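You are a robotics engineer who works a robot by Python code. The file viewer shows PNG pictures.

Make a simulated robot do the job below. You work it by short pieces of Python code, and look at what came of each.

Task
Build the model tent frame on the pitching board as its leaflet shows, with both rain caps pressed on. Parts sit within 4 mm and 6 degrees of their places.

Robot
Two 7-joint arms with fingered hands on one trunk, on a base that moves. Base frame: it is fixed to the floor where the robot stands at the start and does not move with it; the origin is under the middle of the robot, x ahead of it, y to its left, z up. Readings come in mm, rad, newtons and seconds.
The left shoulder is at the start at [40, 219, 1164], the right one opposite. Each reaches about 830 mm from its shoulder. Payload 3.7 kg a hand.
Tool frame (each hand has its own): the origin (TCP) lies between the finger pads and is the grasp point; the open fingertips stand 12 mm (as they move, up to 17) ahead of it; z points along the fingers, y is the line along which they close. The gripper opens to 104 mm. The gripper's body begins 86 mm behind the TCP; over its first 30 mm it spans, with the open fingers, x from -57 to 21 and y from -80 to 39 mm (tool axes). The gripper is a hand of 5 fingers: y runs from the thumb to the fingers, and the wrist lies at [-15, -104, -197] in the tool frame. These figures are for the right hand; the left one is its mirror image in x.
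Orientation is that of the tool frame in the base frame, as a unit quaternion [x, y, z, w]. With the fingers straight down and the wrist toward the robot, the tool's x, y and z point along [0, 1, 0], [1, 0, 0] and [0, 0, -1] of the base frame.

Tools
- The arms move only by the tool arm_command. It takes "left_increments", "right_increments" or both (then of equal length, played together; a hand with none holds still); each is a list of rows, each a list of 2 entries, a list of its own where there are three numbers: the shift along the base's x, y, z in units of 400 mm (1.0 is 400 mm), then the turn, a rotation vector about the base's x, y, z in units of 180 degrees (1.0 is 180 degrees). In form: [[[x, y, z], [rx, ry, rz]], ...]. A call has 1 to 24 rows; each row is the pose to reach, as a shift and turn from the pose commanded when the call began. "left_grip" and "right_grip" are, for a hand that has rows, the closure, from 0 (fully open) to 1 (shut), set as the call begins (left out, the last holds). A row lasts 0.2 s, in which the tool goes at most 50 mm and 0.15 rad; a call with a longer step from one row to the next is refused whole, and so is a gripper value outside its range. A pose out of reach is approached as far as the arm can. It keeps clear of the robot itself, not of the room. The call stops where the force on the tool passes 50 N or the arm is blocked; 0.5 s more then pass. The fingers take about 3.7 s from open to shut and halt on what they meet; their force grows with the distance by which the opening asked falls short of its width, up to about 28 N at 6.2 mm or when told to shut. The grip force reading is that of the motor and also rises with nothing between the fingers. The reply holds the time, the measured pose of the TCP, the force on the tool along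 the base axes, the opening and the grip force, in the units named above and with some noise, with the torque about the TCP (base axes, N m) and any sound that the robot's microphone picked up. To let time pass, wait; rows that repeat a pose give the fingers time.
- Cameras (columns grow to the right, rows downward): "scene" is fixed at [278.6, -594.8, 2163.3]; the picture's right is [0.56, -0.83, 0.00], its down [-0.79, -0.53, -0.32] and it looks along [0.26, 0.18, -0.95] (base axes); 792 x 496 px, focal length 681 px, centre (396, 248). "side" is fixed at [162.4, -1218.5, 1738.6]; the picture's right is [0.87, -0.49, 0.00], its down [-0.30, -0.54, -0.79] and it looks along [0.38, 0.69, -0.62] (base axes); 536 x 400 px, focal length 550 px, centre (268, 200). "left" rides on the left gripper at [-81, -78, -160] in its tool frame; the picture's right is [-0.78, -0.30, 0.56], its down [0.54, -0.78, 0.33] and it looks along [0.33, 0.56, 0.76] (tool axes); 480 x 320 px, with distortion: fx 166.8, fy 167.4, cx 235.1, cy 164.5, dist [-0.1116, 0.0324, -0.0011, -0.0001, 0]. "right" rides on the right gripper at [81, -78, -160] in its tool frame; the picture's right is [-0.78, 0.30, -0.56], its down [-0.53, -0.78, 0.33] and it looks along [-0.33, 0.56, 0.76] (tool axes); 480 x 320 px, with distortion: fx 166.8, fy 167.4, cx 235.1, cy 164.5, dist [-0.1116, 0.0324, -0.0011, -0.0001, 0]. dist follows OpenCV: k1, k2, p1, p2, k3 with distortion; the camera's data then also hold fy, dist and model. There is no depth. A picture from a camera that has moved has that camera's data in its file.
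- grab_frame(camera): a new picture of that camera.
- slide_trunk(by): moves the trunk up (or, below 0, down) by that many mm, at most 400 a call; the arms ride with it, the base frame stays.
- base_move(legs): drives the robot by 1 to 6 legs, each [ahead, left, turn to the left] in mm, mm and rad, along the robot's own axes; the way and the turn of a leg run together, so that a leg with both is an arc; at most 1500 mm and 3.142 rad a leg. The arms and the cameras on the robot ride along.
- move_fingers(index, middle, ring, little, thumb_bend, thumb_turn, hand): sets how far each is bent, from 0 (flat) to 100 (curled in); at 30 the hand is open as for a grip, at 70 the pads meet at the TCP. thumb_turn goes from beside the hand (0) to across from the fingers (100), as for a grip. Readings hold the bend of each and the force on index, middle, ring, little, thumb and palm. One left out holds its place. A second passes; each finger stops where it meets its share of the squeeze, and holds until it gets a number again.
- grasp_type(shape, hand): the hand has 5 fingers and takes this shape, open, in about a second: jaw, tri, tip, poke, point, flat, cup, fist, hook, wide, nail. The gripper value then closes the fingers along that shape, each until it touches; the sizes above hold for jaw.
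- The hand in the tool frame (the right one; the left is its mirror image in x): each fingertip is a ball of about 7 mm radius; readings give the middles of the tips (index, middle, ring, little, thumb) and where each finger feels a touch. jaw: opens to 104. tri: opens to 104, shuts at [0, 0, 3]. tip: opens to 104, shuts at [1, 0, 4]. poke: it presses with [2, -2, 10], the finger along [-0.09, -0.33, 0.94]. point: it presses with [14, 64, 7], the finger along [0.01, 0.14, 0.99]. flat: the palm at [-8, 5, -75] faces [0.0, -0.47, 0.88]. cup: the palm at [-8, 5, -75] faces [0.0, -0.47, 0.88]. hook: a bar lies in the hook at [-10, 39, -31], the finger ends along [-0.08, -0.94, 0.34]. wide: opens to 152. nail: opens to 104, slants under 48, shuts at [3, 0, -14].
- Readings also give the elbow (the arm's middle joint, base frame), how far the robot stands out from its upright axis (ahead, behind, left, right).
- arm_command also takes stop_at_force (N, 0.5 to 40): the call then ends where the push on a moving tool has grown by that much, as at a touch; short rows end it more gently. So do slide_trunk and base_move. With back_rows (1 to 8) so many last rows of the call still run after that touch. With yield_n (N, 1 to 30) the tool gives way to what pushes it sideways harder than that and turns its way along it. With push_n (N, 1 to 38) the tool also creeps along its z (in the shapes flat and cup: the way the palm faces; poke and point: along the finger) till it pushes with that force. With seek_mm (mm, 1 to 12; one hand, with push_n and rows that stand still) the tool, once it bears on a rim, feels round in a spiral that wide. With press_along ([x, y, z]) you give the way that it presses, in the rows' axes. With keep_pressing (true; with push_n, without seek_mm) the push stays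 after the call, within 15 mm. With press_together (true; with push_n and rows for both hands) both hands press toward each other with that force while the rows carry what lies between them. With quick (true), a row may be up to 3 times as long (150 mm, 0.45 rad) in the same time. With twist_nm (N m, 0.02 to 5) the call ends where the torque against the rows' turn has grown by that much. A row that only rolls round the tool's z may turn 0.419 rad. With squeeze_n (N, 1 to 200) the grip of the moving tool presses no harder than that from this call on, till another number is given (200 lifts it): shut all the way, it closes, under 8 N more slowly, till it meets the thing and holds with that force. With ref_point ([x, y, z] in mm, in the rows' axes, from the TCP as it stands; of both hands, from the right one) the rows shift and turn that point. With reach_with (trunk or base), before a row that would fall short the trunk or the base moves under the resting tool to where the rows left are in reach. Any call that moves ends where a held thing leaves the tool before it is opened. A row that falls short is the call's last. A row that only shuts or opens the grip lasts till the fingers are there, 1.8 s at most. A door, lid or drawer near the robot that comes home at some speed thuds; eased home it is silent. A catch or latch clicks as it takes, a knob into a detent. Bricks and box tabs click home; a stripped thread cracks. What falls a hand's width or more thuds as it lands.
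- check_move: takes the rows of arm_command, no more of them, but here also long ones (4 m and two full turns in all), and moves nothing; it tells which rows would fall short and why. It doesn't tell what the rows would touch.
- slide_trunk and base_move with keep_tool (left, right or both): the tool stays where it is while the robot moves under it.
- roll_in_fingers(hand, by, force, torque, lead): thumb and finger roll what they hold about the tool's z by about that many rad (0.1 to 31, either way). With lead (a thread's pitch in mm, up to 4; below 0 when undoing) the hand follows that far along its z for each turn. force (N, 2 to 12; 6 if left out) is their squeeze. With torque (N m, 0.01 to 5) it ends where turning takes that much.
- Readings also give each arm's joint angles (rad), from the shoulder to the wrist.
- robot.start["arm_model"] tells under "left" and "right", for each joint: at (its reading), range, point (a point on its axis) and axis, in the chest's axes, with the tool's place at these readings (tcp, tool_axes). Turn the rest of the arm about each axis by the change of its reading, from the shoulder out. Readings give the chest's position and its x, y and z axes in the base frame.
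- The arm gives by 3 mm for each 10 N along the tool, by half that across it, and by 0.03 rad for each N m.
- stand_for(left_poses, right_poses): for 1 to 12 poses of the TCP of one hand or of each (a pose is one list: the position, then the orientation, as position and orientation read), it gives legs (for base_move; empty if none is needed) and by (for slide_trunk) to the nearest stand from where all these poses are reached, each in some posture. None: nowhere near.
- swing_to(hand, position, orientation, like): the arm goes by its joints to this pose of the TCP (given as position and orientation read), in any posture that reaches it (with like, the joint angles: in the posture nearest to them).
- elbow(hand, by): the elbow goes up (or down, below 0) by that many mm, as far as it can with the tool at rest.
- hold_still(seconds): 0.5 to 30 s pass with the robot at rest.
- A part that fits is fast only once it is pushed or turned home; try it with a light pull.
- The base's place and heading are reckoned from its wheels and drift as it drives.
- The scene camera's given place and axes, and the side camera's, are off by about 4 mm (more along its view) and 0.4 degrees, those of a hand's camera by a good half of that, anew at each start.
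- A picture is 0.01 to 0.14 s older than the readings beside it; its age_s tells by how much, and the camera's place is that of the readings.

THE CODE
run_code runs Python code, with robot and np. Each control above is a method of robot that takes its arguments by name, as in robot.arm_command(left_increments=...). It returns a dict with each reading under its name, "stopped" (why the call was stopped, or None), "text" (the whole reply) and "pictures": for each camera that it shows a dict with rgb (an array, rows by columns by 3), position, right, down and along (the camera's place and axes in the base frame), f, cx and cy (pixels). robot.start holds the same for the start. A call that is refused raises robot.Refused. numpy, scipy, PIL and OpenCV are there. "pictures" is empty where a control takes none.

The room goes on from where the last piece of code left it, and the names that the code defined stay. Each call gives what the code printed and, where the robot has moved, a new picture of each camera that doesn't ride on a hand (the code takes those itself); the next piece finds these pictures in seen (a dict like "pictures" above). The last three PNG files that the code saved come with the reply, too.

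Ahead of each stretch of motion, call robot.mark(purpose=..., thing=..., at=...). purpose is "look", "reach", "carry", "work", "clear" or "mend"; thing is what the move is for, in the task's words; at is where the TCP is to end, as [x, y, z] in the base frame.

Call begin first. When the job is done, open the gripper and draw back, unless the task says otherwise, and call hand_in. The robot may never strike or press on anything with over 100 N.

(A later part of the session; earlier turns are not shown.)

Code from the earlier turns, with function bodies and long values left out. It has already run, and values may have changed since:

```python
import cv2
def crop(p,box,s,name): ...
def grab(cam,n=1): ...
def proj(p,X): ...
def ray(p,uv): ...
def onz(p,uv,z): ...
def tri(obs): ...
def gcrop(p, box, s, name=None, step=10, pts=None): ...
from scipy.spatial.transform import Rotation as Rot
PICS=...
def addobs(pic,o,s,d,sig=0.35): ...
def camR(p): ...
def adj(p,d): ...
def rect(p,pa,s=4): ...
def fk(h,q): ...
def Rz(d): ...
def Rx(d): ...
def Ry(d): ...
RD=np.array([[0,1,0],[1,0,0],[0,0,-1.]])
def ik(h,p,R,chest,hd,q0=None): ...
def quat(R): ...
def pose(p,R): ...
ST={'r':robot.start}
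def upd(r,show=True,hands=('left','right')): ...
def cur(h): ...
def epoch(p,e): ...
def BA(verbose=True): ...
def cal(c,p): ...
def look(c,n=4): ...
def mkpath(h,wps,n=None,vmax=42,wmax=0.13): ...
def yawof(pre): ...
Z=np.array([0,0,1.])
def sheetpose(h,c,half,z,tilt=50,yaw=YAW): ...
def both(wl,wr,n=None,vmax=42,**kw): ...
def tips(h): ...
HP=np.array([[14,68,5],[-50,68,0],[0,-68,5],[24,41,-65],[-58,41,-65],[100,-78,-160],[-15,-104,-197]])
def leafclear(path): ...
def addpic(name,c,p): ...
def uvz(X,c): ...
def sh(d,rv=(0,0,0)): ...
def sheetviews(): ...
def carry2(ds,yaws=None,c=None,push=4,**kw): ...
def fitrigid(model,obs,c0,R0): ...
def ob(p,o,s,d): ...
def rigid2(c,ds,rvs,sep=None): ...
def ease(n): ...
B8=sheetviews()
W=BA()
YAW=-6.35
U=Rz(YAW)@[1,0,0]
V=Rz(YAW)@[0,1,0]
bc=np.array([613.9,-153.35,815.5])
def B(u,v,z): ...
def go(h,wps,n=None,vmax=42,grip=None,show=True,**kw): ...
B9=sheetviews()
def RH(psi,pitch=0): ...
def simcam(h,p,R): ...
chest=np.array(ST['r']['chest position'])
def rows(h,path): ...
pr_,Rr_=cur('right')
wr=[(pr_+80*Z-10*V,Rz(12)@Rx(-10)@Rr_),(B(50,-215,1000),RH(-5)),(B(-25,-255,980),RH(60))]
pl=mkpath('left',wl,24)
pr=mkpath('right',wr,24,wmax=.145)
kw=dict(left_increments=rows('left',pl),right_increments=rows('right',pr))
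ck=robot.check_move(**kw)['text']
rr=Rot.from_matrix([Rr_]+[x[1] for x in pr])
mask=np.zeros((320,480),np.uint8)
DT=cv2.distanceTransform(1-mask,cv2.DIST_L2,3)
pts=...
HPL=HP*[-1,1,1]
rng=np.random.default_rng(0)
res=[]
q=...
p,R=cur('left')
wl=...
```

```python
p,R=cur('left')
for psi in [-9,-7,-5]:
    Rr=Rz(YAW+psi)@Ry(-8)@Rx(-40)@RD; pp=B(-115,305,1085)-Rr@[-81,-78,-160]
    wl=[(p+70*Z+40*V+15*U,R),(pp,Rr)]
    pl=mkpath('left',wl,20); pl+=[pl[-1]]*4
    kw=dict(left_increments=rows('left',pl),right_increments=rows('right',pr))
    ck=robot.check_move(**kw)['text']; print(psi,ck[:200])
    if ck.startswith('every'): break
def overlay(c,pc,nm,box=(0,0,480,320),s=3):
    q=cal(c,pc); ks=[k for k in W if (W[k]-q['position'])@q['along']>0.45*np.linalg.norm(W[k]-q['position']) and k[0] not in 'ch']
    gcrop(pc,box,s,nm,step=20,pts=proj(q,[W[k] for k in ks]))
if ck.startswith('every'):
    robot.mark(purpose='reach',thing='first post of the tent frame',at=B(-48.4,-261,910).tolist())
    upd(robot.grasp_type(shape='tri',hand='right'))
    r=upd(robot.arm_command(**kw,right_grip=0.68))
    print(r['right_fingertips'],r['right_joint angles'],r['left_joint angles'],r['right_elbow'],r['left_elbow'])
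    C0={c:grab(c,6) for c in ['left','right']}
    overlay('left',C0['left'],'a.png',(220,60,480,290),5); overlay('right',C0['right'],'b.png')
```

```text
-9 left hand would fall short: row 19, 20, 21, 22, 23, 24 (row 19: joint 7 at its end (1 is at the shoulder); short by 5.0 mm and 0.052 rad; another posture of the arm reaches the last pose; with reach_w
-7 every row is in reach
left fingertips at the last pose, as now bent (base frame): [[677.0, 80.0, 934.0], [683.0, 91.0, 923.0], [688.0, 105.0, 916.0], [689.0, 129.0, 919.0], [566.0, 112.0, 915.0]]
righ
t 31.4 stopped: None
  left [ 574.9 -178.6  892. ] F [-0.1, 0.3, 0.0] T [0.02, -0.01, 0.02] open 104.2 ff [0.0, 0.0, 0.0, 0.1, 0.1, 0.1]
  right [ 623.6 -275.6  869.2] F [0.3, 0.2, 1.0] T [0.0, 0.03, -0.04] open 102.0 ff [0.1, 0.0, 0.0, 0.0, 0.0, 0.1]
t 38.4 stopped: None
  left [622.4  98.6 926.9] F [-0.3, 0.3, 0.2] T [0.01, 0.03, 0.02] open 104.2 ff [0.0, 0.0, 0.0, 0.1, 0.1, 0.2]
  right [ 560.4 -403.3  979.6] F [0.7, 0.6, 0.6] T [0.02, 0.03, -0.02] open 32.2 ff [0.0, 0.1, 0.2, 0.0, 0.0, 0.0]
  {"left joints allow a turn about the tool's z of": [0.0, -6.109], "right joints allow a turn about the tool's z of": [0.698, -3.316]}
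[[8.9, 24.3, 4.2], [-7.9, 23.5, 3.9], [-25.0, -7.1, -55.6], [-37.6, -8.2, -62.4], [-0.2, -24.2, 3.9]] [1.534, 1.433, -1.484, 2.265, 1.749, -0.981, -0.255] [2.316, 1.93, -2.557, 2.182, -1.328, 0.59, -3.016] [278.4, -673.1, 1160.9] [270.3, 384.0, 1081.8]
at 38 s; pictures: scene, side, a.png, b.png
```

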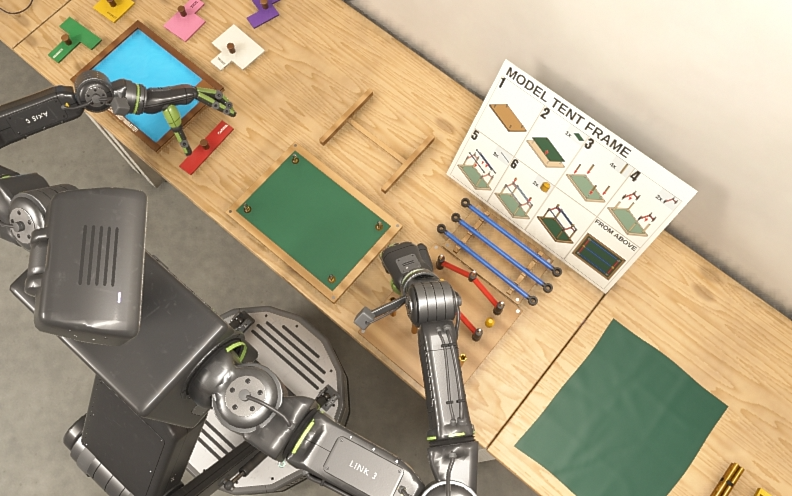

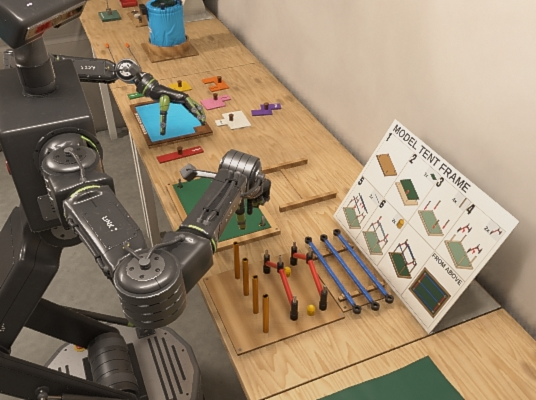

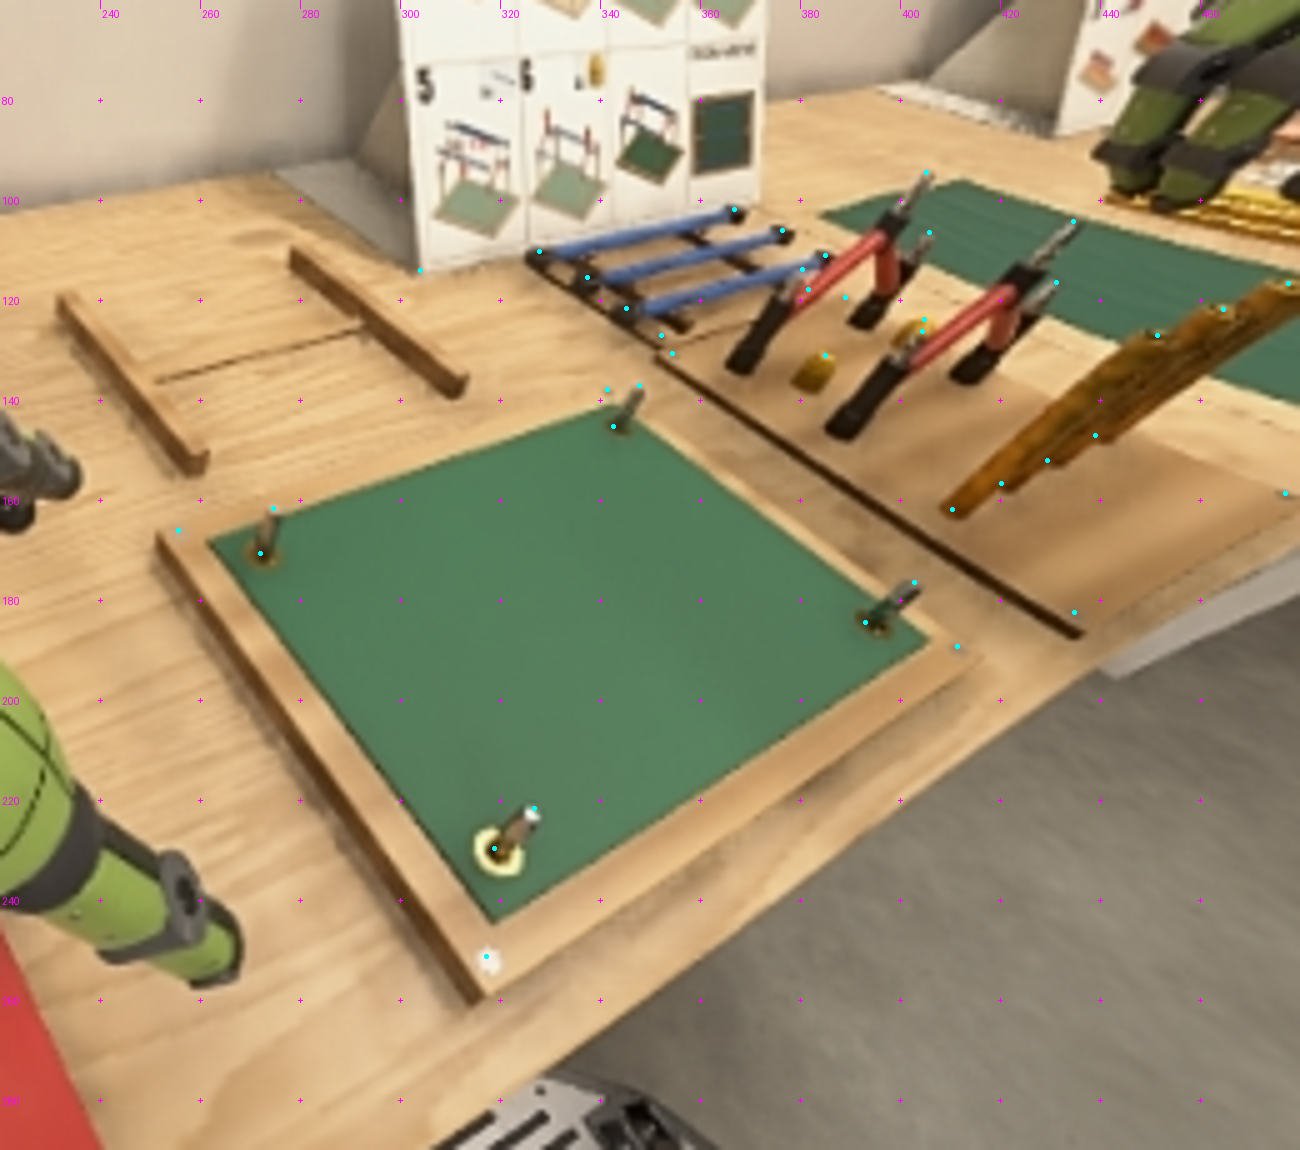

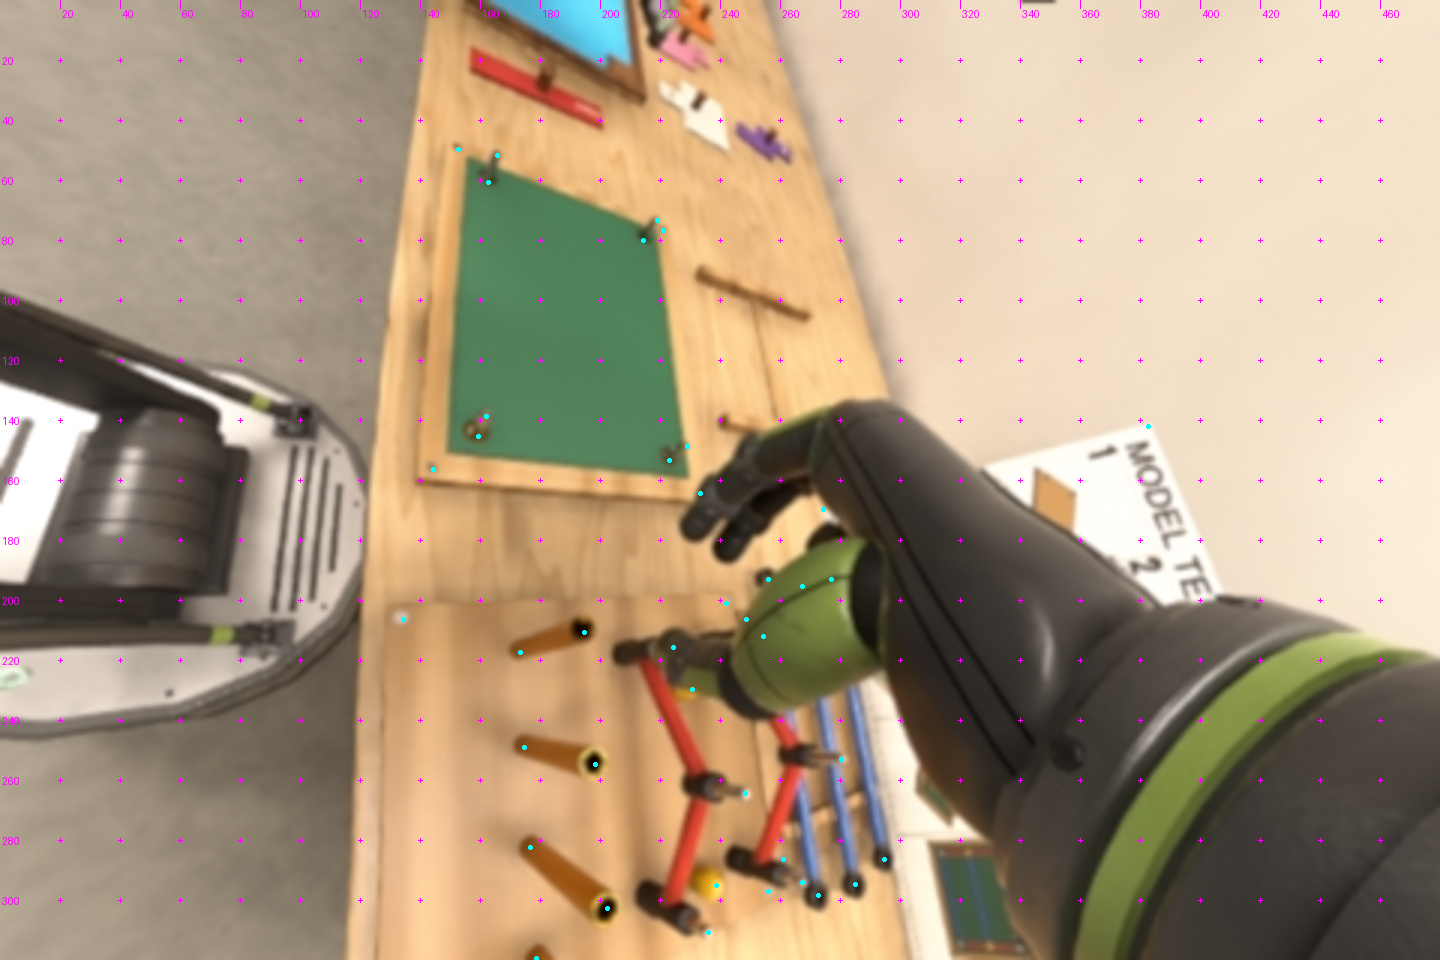

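```python
gcrop(C0['right'],(120,190,305,320),7,'a.png',step=0); gcrop(C0['right'],(130,35,250,175),8,'b.png',step=0)
C0['scene']=grab('scene',8); gcrop(C0['scene'],(220,135,410,310),6,'c.png',step=0)
```

```text
at 38 s; pictures: a.png, b.png, c.png
```

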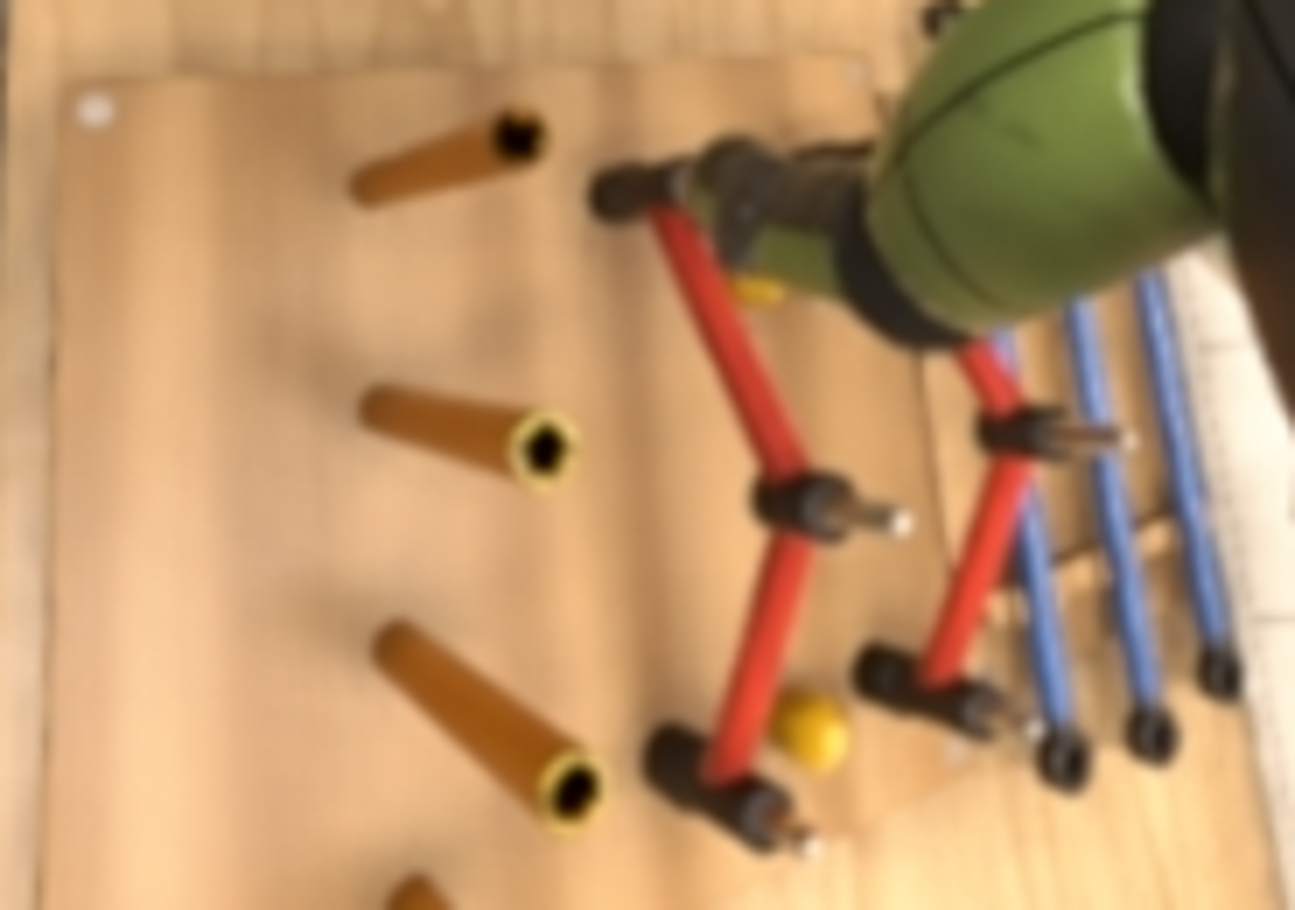

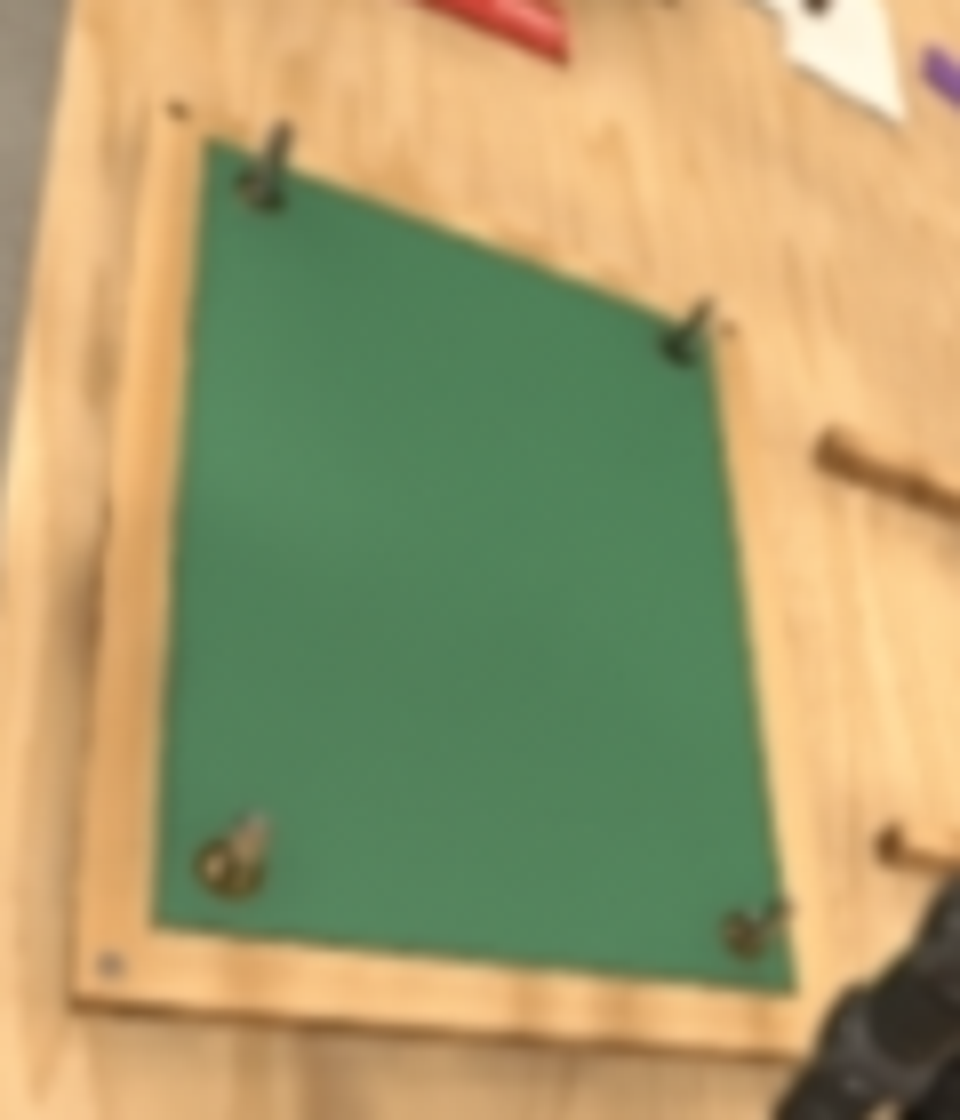

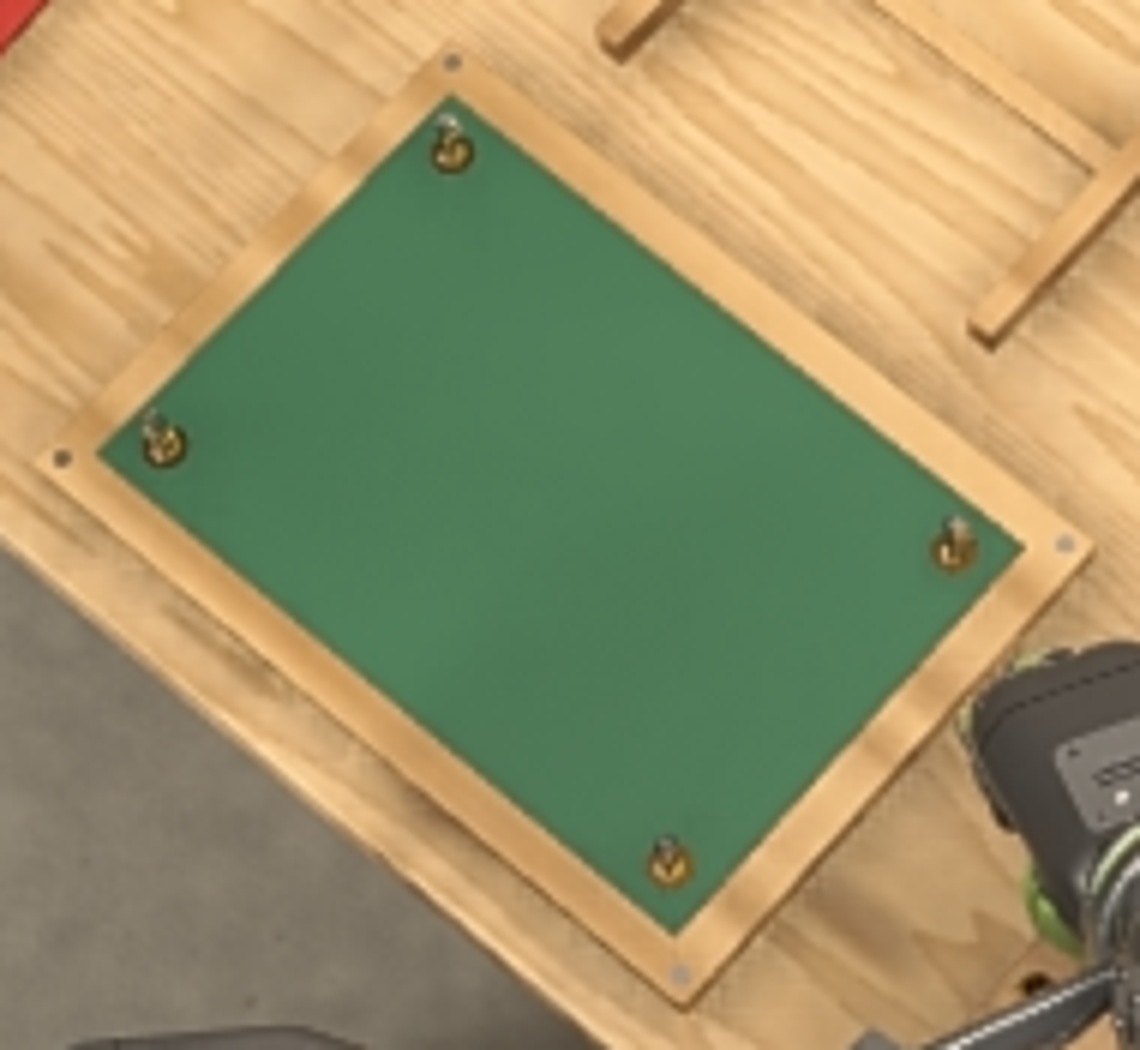

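```python
print(B8['right']['position'],B9['right']['position'],Rot.from_matrix(camR(B8['right'])@camR(B9['right']).T).as_rotvec()*1000)
addpic('leftP','left',C0['left']); addpic('rightC','right',C0['right'])
addobs('rightC',(120,190),7,dict(tsNL=(95,109),tsFL=(853,69),tsFR=(954,750),P1t=(517,136),P2t=(542,450),P3t=(571,790),P1b=(369,188),P2b=(382,407),P3b=(397,645),g1M=(901,522),g2M=(1128,439),g1R=(810,847),g2R=(1033,729),e1R=(1066,762),e2R=(1154,735),e3R=(1223,672),C2=(826,737)),0.35)
addobs('rightC',(130,35),8,dict(bsNL=(178,109),bsFL=(728,329),bsNR=(112,965),sNL=(205,137),sNR=(152,926),sFR=(799,997),ptNL=(285,126),ptFL=(707,303),ptNR=(258,820),ptFR=(787,906)),0.3)
addobs('scene0',(220,135),6,dict(sNL=(95,453),sNR=(675,936),sFR=(1026,547),sFL=(451,92)),0.3)
addobs('leftP',(220,60),5,dict(bsNL=(488,960),bsNR=(958,648),bsFL=(179,531),sNL=(496,921),sNR=(932,637),sFL=(207,540),ptNL=(534,811),ptFL=(273,510),ptNR=(917,585),ptFR=(640,389),g1M=(1076,223),g2M=(928,174),g1R=(1055,286),g2R=(931,235),lBL=(421,270),tsNL=(1075,614)),0.3)
W=BA()
for k in ['bs','pb','pt','s']: print(k,yawof(k))
for k in W:
    if k[0] in 'PgeC' or k[:2] in('pt',): print(k,uvz(W[k],bc))
```

```text
[ 725.  -366.6 1010. ] [ 724.9 -368.7 1011. ] [-0.82 -0.83 -0.1 ]
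rms 0.5805636820757264
[[ 0.25  0.04 -0.46  0.92 -0.76 -0.11]
 [ 0.62  0.21 -1.23 -0.2   0.15  0.22]
 [-2.31  0.23  0.01  0.18 -0.01  0.58]
 [-0.41  0.47  0.53 -0.03 -0.09  0.08]] {0: array([-0.06,  3.08, -2.79]), 1: array([0., 0., 0.])}
scene0 0.14 []
side0 0.19 []
left0 0.25 [('ptFL', array([-1.2, -0.4]))]
right0 0.32 []
left1 0.17 []
right1 0.29 []
left2 0.31 [('cFR', array([-0.3, -1.1]))]
right2 0.26 []
left5 0.07 []
right5 0.18 []
left8 0.19 []
right8 0.36 []
leftP 0.15 []
rightC 0.22 []
bs (np.float64(-6.3840871937614185), np.float64(-6.350877700113326), np.float64(203.96736566487425), np.float64(294.40850721662423), array([ 613.35, -152.62,  816.07]))
pb (np.float64(-6.310139228932845), np.float64(-6.242019403078466), np.float64(150.08581404449527), np.float64(240.17435937491845), array([ 613.09, -152.65,  816.11]))
pt (np.float64(-6.213389311553429), np.float64(-6.392232380423125), np.float64(150.1251491238976), np.float64(239.32654152545726), array([ 612.89, -152.98,  845.  ]))
s (np.float64(-6.352153229336339), np.float64(-6.4011059271426936), np.float64(185.28334086011986), np.float64(275.9771244402332), array([ 612.36, -152.29,  818.63]))
C1 [  60.65 -298.34  830.5 ]
C2 [  60.28 -422.59  830.04]
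P1b [ -49.42 -261.44  809.53]
P1t [ -48.84 -260.55  918.06]
P2b [ -48.9  -316.97  808.69]
P2t [ -48.8  -316.89  918.06]
P3b [ -48.82 -373.12  807.69]
P3t [ -48.82 -372.94  918.07]
P4b [ -49.18 -429.43  808.43]
P4t [ -48.75 -428.95  918.04]
e1L [ 153.4  -222.7   824.87]
e1R [ 150.89 -462.35  824.88]
e2L [ 192.54 -230.23  824.87]
e2R [ 192.14 -469.75  824.87]
e3L [ 232.22 -224.92  824.89]
e3R [ 232.03 -464.01  824.86]
g1L [  21.05 -270.18  878.26]
g1M [  21.33 -344.94  928.22]
g1R [  21.11 -420.11  878.18]
g2L [  91.08 -270.43  878.23]
g2M [  91.65 -344.95  928.17]
g2R [  91.55 -420.08  878.32]
ptFL [ 73.94 120.34 844.25]
ptFR [  74.09 -119.47  844.57]
ptNL [-75.86 119.5  846.13]
ptNR [ -76.36 -119.35  845.05]
at 38 s; pictures: none, as the robot has not moved
```

```python
tcp=dict(left0=(529.1,-3.7,1113.2),right0=(328.9,-347,1110),left1=(760.1,-200.4,1113.1),right1=(522,-516.1,1109.9),left2=(867.3,-43.7,905.4),right2=(841.4,-284.3,907.5),left5=(646.7,-57.5,893.7),right5=(625.2,-260.7,894),left8=(652.5,-33.8,870.1),right8=(623.7,-275.1,869.4),leftP=(622.4,98.6,926.9),rightC=(560.4,-403.3,979.6))
TT={h:np.mean([camR(PICS[k][1]).T@(np.array(v)-PICS[k][1]['position']) for k,v in tcp.items() if k.startswith(h)],0) for h in ['left','right']}; print(TT)
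for k,v in tcp.items():
    c,p=PICS[k]; p['position']=np.array(v)-camR(p)@TT[c]
_grab=grab
def grab(c,n=1):
    p=_grab(c,n)
    if c in TT: p['position']=cur(c)[0]-camR(p)@TT[c]
    return p
W=BA()
for k in ['bs','pb','pt','s']: print(k,yawof(k))
for k in W:
    if k[0] in 'PgeC' or k[:2] in('pt',): print(k,uvz(W[k],bc))
```

```text
{'left': array([  3.  ,  35.13, 192.02]), 'right': array([ -3.14,  36.02, 192.  ])}
rms 0.5608686537267809
[[-0.13  0.07 -0.4   0.96 -0.69 -0.2 ]
 [ 0.46  0.01 -1.17 -0.28  0.16  0.17]
 [-2.06 -0.04  0.07 -0.19 -0.15  0.8 ]
 [-0.38  0.26  0.69 -0.03 -0.41 -0.02]] {0: array([ 0.17,  1.95, -3.34]), 1: array([0., 0., 0.])}
scene0 0.14 []
side0 0.19 []
left0 0.24 [('ptFL', array([-1. , -0.5]))]
right0 0.32 []
left1 0.2 []
right1 0.27 []
left2 0.31 [('cFR', array([-0.3, -1.1]))]
right2 0.28 []
left5 0.14 []
right5 0.18 []
left8 0.21 []
right8 0.29 []
leftP 0.17 []
rightC 0.21 []
bs (np.float64(-6.461802769216615), np.float64(-6.374565112325186), np.float64(203.9907463059871), np.float64(294.5959238655674), array([ 613.4 , -153.28,  815.55]))
pb (np.float64(-6.319304738163336), np.float64(-6.272899245602539), np.float64(150.16568886735132), np.float64(240.27631067098264), array([ 613.23, -153.17,  815.52]))
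pt (np.float64(-6.301002675074144), np.float64(-6.421485688530986), np.float64(150.17405159087207), np.float64(239.3102568325883), array([ 612.96, -153.63,  844.44]))
s (np.float64(-6.30919402116584), np.float64(-6.419307298568615), np.float64(185.56082689287916), np.float64(276.1424356441279), array([ 612.55, -152.79,  817.89]))
C1 [  60.81 -298.88  829.91]
C2 [  60.41 -423.15  829.43]
P1b [ -49.31 -262.    809.01]
P1t [ -48.83 -261.06  917.63]
P2b [ -48.79 -317.52  808.15]
P2t [ -48.75 -317.4   917.63]
P3b [ -48.73 -373.66  807.11]
P3t [ -48.77 -373.41  917.63]
P4b [ -49.13 -430.02  807.93]
P4t [ -48.74 -429.48  917.6 ]
e1L [ 153.65 -223.31  824.28]
e1R [ 151.06 -462.96  824.28]
e2L [ 192.78 -230.85  824.28]
e2R [ 192.34 -470.35  824.27]
e3L [ 232.48 -225.53  824.3 ]
e3R [ 232.26 -464.63  824.26]
g1L [  21.13 -270.73  877.8 ]
g1M [  21.37 -345.44  927.78]
g1R [  21.18 -420.62  877.71]
g2L [  91.44 -271.01  877.78]
g2M [  91.74 -345.51  927.73]
g2R [  91.64 -420.61  877.85]
ptFL [ 74.17 119.54 843.63]
ptFR [  74.2  -120.18  844.11]
ptNL [-75.67 119.   845.41]
ptNR [ -76.3  -119.9   844.63]
at 38 s; pictures: none, as the robot has not moved
```

```python
POST=[(-48.8,-261.2),(-48.8,-317.3),(-48.8,-373.4),(-48.8,-429.5)]
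PIN={k:B(75*a-0.6,120*b,845) for k,(a,b) in dict(NL=(-1,1),FL=(1,1),FR=(1,-1),NR=(-1,-1)).items()}
R90=RH(90)
def perr(p,R,h='right'): 
    a,b=cur(h); print('  err uvz',(a-p)@Rz(YAW),'rot mrad',Rot.from_matrix(b@R.T).as_rotvec()@Rz(YAW)*1000)
g=B(*POST[0],904)-R90@[0.4,1,0]
r=go('right',[(g+38*Z,R90),(g+14*Z,R90),(g,R90)],vmax=18,grip=0.73); perr(g,R90)
C1=grab('right',4); q=cal('right',C1)
gcrop(C1,(150,130,300,250),6,'a.png',step=0,pts=proj(q,np.vstack([tips('right'),W['P1t'],W['P1b']])))
print(r['right_fingertips'])
```

```text
t 40.5 stopped: None
  right [ 538.  -409.2  904.2] F [0.2, -0.6, 0.5] T [-0.01, -0.02, 0.02] open 27.7 ff [0.1, 0.0, 0.0, 0.0, 0.0, 0.1]
  {"right joints allow a turn about the tool's z of": [1.047, -2.793]}
  err uvz [ 1.26 -0.47  0.2 ] rot mrad [-10.09   1.44   6.82]
[[9.0, 21.2, 4.0], [-8.8, 20.7, 3.5], [-25.0, -7.1, -55.6], [-36.1, -8.2, -62.1], [-0.2, -21.7, 2.7]]
at 40 s; pictures: scene, side, a.png
```

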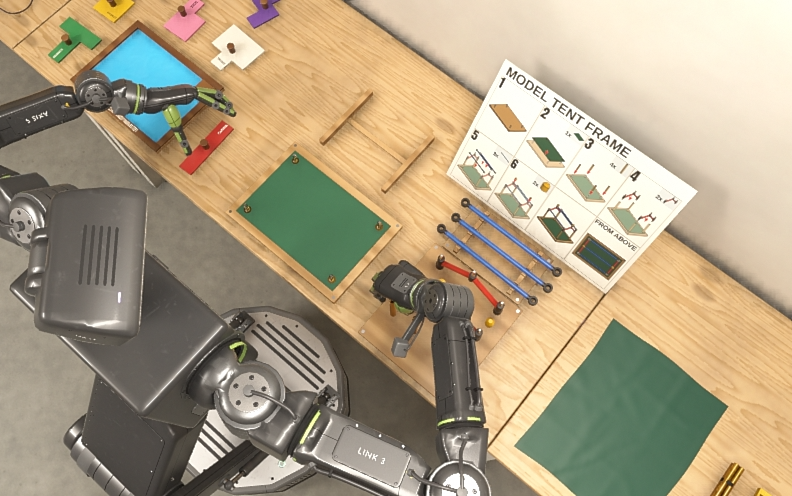

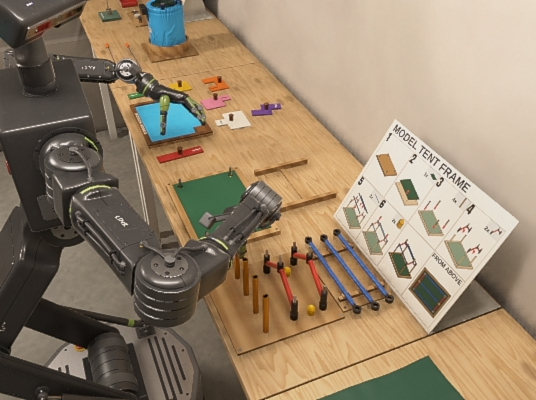

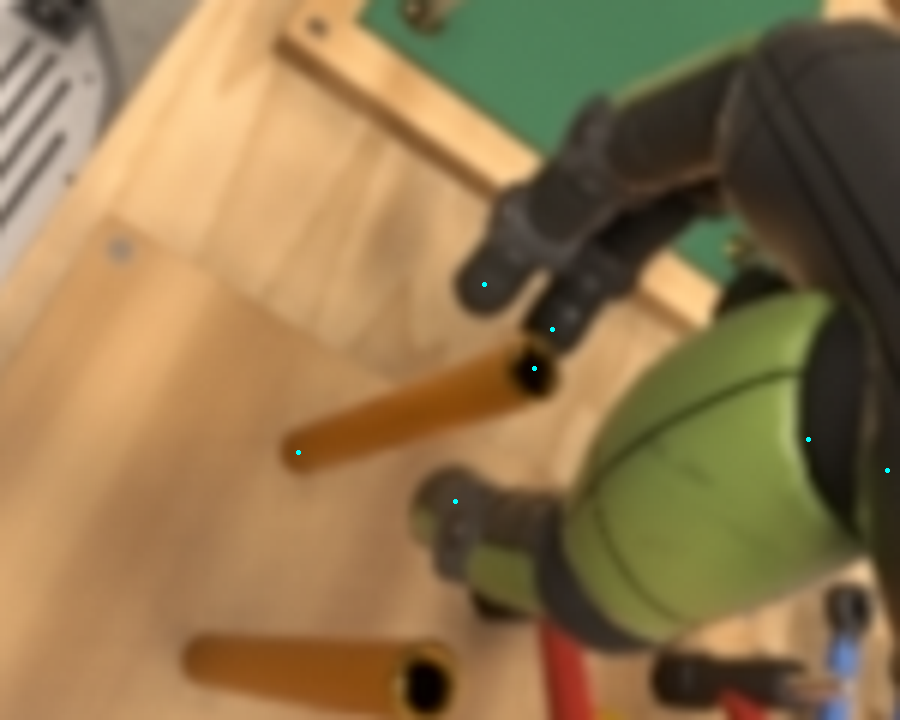

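```python
r=go('right',[(g,R90)],n=1,grip=1.0,squeeze_n=16); perr(g,R90); print(r['right_fingertips'],r['right_finger_force'])
C2=grab('right',4); q=cal('right',C2)
gcrop(C2,(150,130,300,250),6,'a.png',step=0,pts=proj(q,np.vstack([tips('right'),W['P1t'],W['P1b']])))
if min(r['right_finger forces'][4],r['right_finger forces'][0]+r['right_finger forces'][1])>4:
    robot.mark(purpose='carry',thing='first post of the tent frame',at=(PIN['FL']+71*Z).tolist())
    p,R=cur('right')
    r=go('right',[(p+36*Z,R)],n=6,stop_at_force=15); print(r['right_fingertips'])
    C3=grab('right',4); q=cal('right',C3); d=cur('right')[0]-p
    gcrop(C3,(150,130,300,250),6,'b.png',step=0,pts=proj(q,np.vstack([tips('right'),W['P1t']+d,W['P1b']+d])))
```

```text
t 41.1 stopped: None
  right [ 535.7 -408.3  904.1] F [0.0, -0.3, 1.0] T [0.02, 0.03, 0.0] open 12.7 ff [0.0, 0.0, 0.1, 0.1, 0.1, 0.0]
  {"right joints allow a turn about the tool's z of": [1.047, -2.793]}
  err uvz [-1.12  0.17  0.1 ] rot mrad [ 3.88  2.22 -3.28]
[[9.5, 12.4, 3.5], [-9.5, 14.2, 4.4], [-25.0, -7.1, -55.6], [-36.1, -8.2, -62.1], [0.4, -14.1, 3.5]] 0.0
at 41 s; pictures: scene, side, a.png
```

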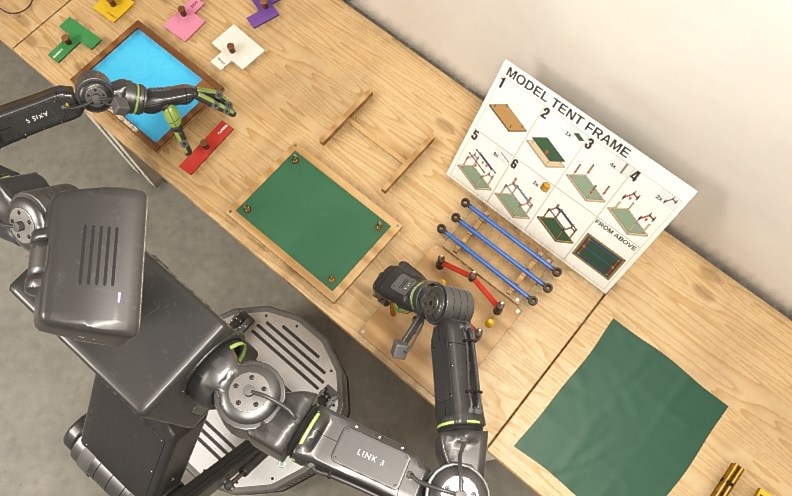

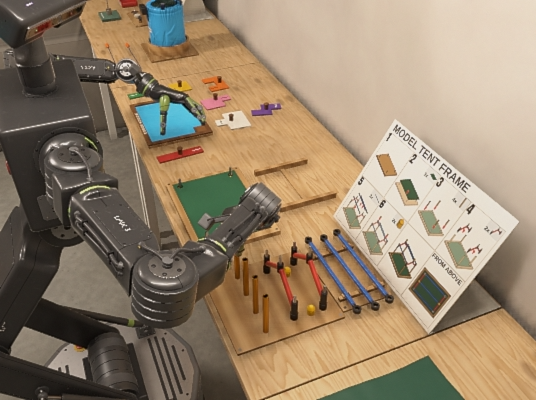

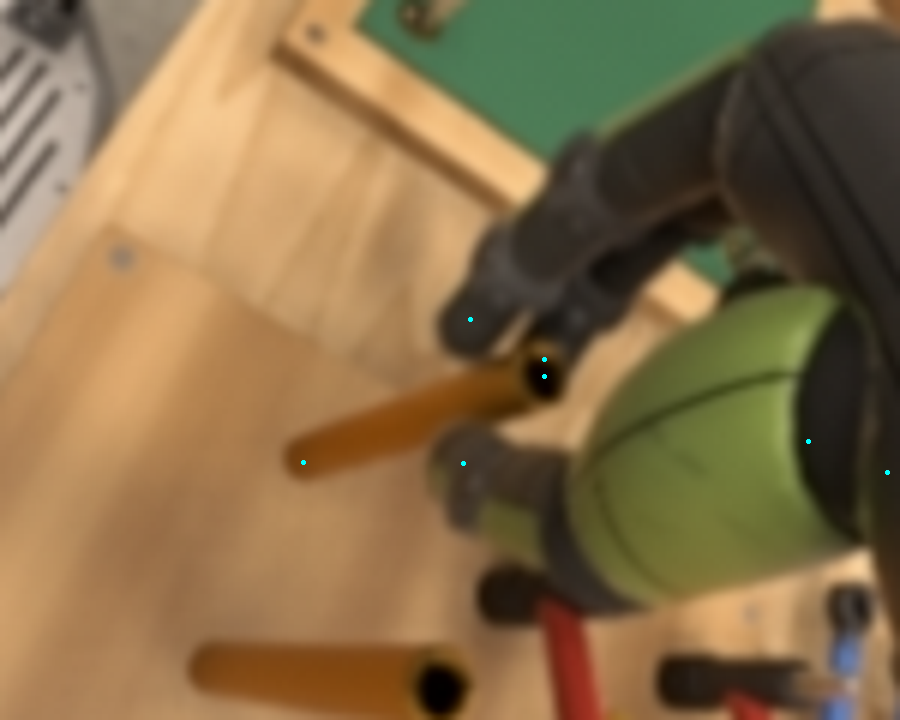

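```python
CMD={'right':[(g+cur('right')[0])/2,Rot.from_matrix([R90,cur('right')[1]]).mean().as_matrix(),2]}
_cur=cur
def cmdrows(h,wps,n=None,vmax=42,wmax=.13,pre=0,post=0):
    global cur
    cur=lambda hh:(CMD[hh][0],CMD[hh][1])
    try:
        path=mkpath(h,wps,n,vmax,wmax); path=[cur(h)]*pre+path+[path[-1]]*post; rw=rows(h,path)
    finally: cur=_cur
    return path,rw
def go(h,wps,n=None,vmax=42,grip=None,show=True,pre=0,post=0,wmax=.13,check=False,**kw):
    path,rw=cmdrows(h,wps,n,vmax,wmax,pre,post)
    if check:
        t=robot.check_move(**{h+'_increments':rw})['text']
        if not t.startswith('every'): raise RuntimeError(t)
    if grip is not None: kw[h+'_grip']=grip
    r=upd(robot.arm_command(**{h+'_increments':rw},**kw),show,[h]); p,R=cur(h)
    if r['stopped'] or 'push_n' in kw or 'yield_n' in kw:
        F=np.array(r[h+'_force']); CMD[h]=[p-F*[.15,.15,.3]*(np.linalg.norm(F)>2),R,1]
    else:
        k=CMD[h][2]; a=1/(k+1) if np.linalg.norm(r[h+'_force'])<2.5 else 0
        if show: perr(*path[-1],h)
        CMD[h]=[path[-1][0]*(1-a)+a*p,Rot.from_matrix([path[-1][1],R]).mean([1-a,a]).as_matrix(),min(k+1,4)]
    return r
def still(h,n=1,grip=None,show=True,**kw):
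    if grip is not None: kw[h+'_grip']=grip
    r=upd(robot.arm_command(**{h+'_increments':[sh([0,0,0])]*n},**kw),show,[h])
    if r['stopped'] or 'push_n' in kw or 'yield_n' in kw:
        p,R=cur(h); F=np.array(r[h+'_force']); CMD[h]=[p-F*[.15,.15,.3]*(np.linalg.norm(F)>2),R,1]
    return r
def upd(r,show=True,hands=('left','right')):
    ST['r']=r
    if show:
        print('t',r['time_s'],'stopped:',r['stopped'])
        for h in hands:
            print(' ',h,'uvz',uvz(r[h+'_position'],bc),'F',r[h+'_force'],'T',r[h+'_ft_torque'],'open',r[h+'_opening'],'ff',r[h+'_finger forces'])
        extra={k:v for k,v in r.items() if k not in robot.start and 'allow a turn' not in k and not k.startswith('stopped')}
        if extra: print(' ',extra)
    return r
robot.mark(purpose='carry',thing='first post of the tent frame',at=(PIN['FL']+71*Z).tolist())
p0=cur('right')[0]; p,R,_=CMD['right']
r=go('right',[(p+45*Z,R)],n=7,pre=1,stop_at_force=15); print(r['right_fingertips'])
C3=grab('right',4); q=cal('right',C3); d=cur('right')[0]-p0
gcrop(C3,(150,130,300,250),6,'a.png',step=0,pts=proj(q,np.vstack([tips('right'),W['P1t']+d,W['P1b']+d])))
d1=look('side',4); gcrop(d1,(200,190,290,290),8,'b.png',step=0,pts=proj(d1,[W['P1t']+d,W['P1b']+d]))
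```

```text
t 43.7 stopped: None
  right uvz [ -50.09 -263.3   949.  ] F [-0.7, 1.1, 0.4] T [0.02, 0.0, 0.0] open 4.3 ff [5.7, 6.4, 0.1, 0.0, 9.0, 0.1]
  {'right_touch': [[3.7, 4.0, 3.9], [-5.5, 7.1, 3.8], None, None, [-1.4, -4.5, 2.8]]}
  err uvz [-1.12 -1.19 -0.05] rot mrad [ 2.05 -0.89 -1.64]
[[8.1, 5.8, 3.7], [-10.2, 9.8, 4.2], [-24.5, -5.7, -65.1], [-37.0, -5.8, -70.7], [0.0, -8.7, 2.0]]
at 44 s; pictures: scene, side, a.png, b.png
```

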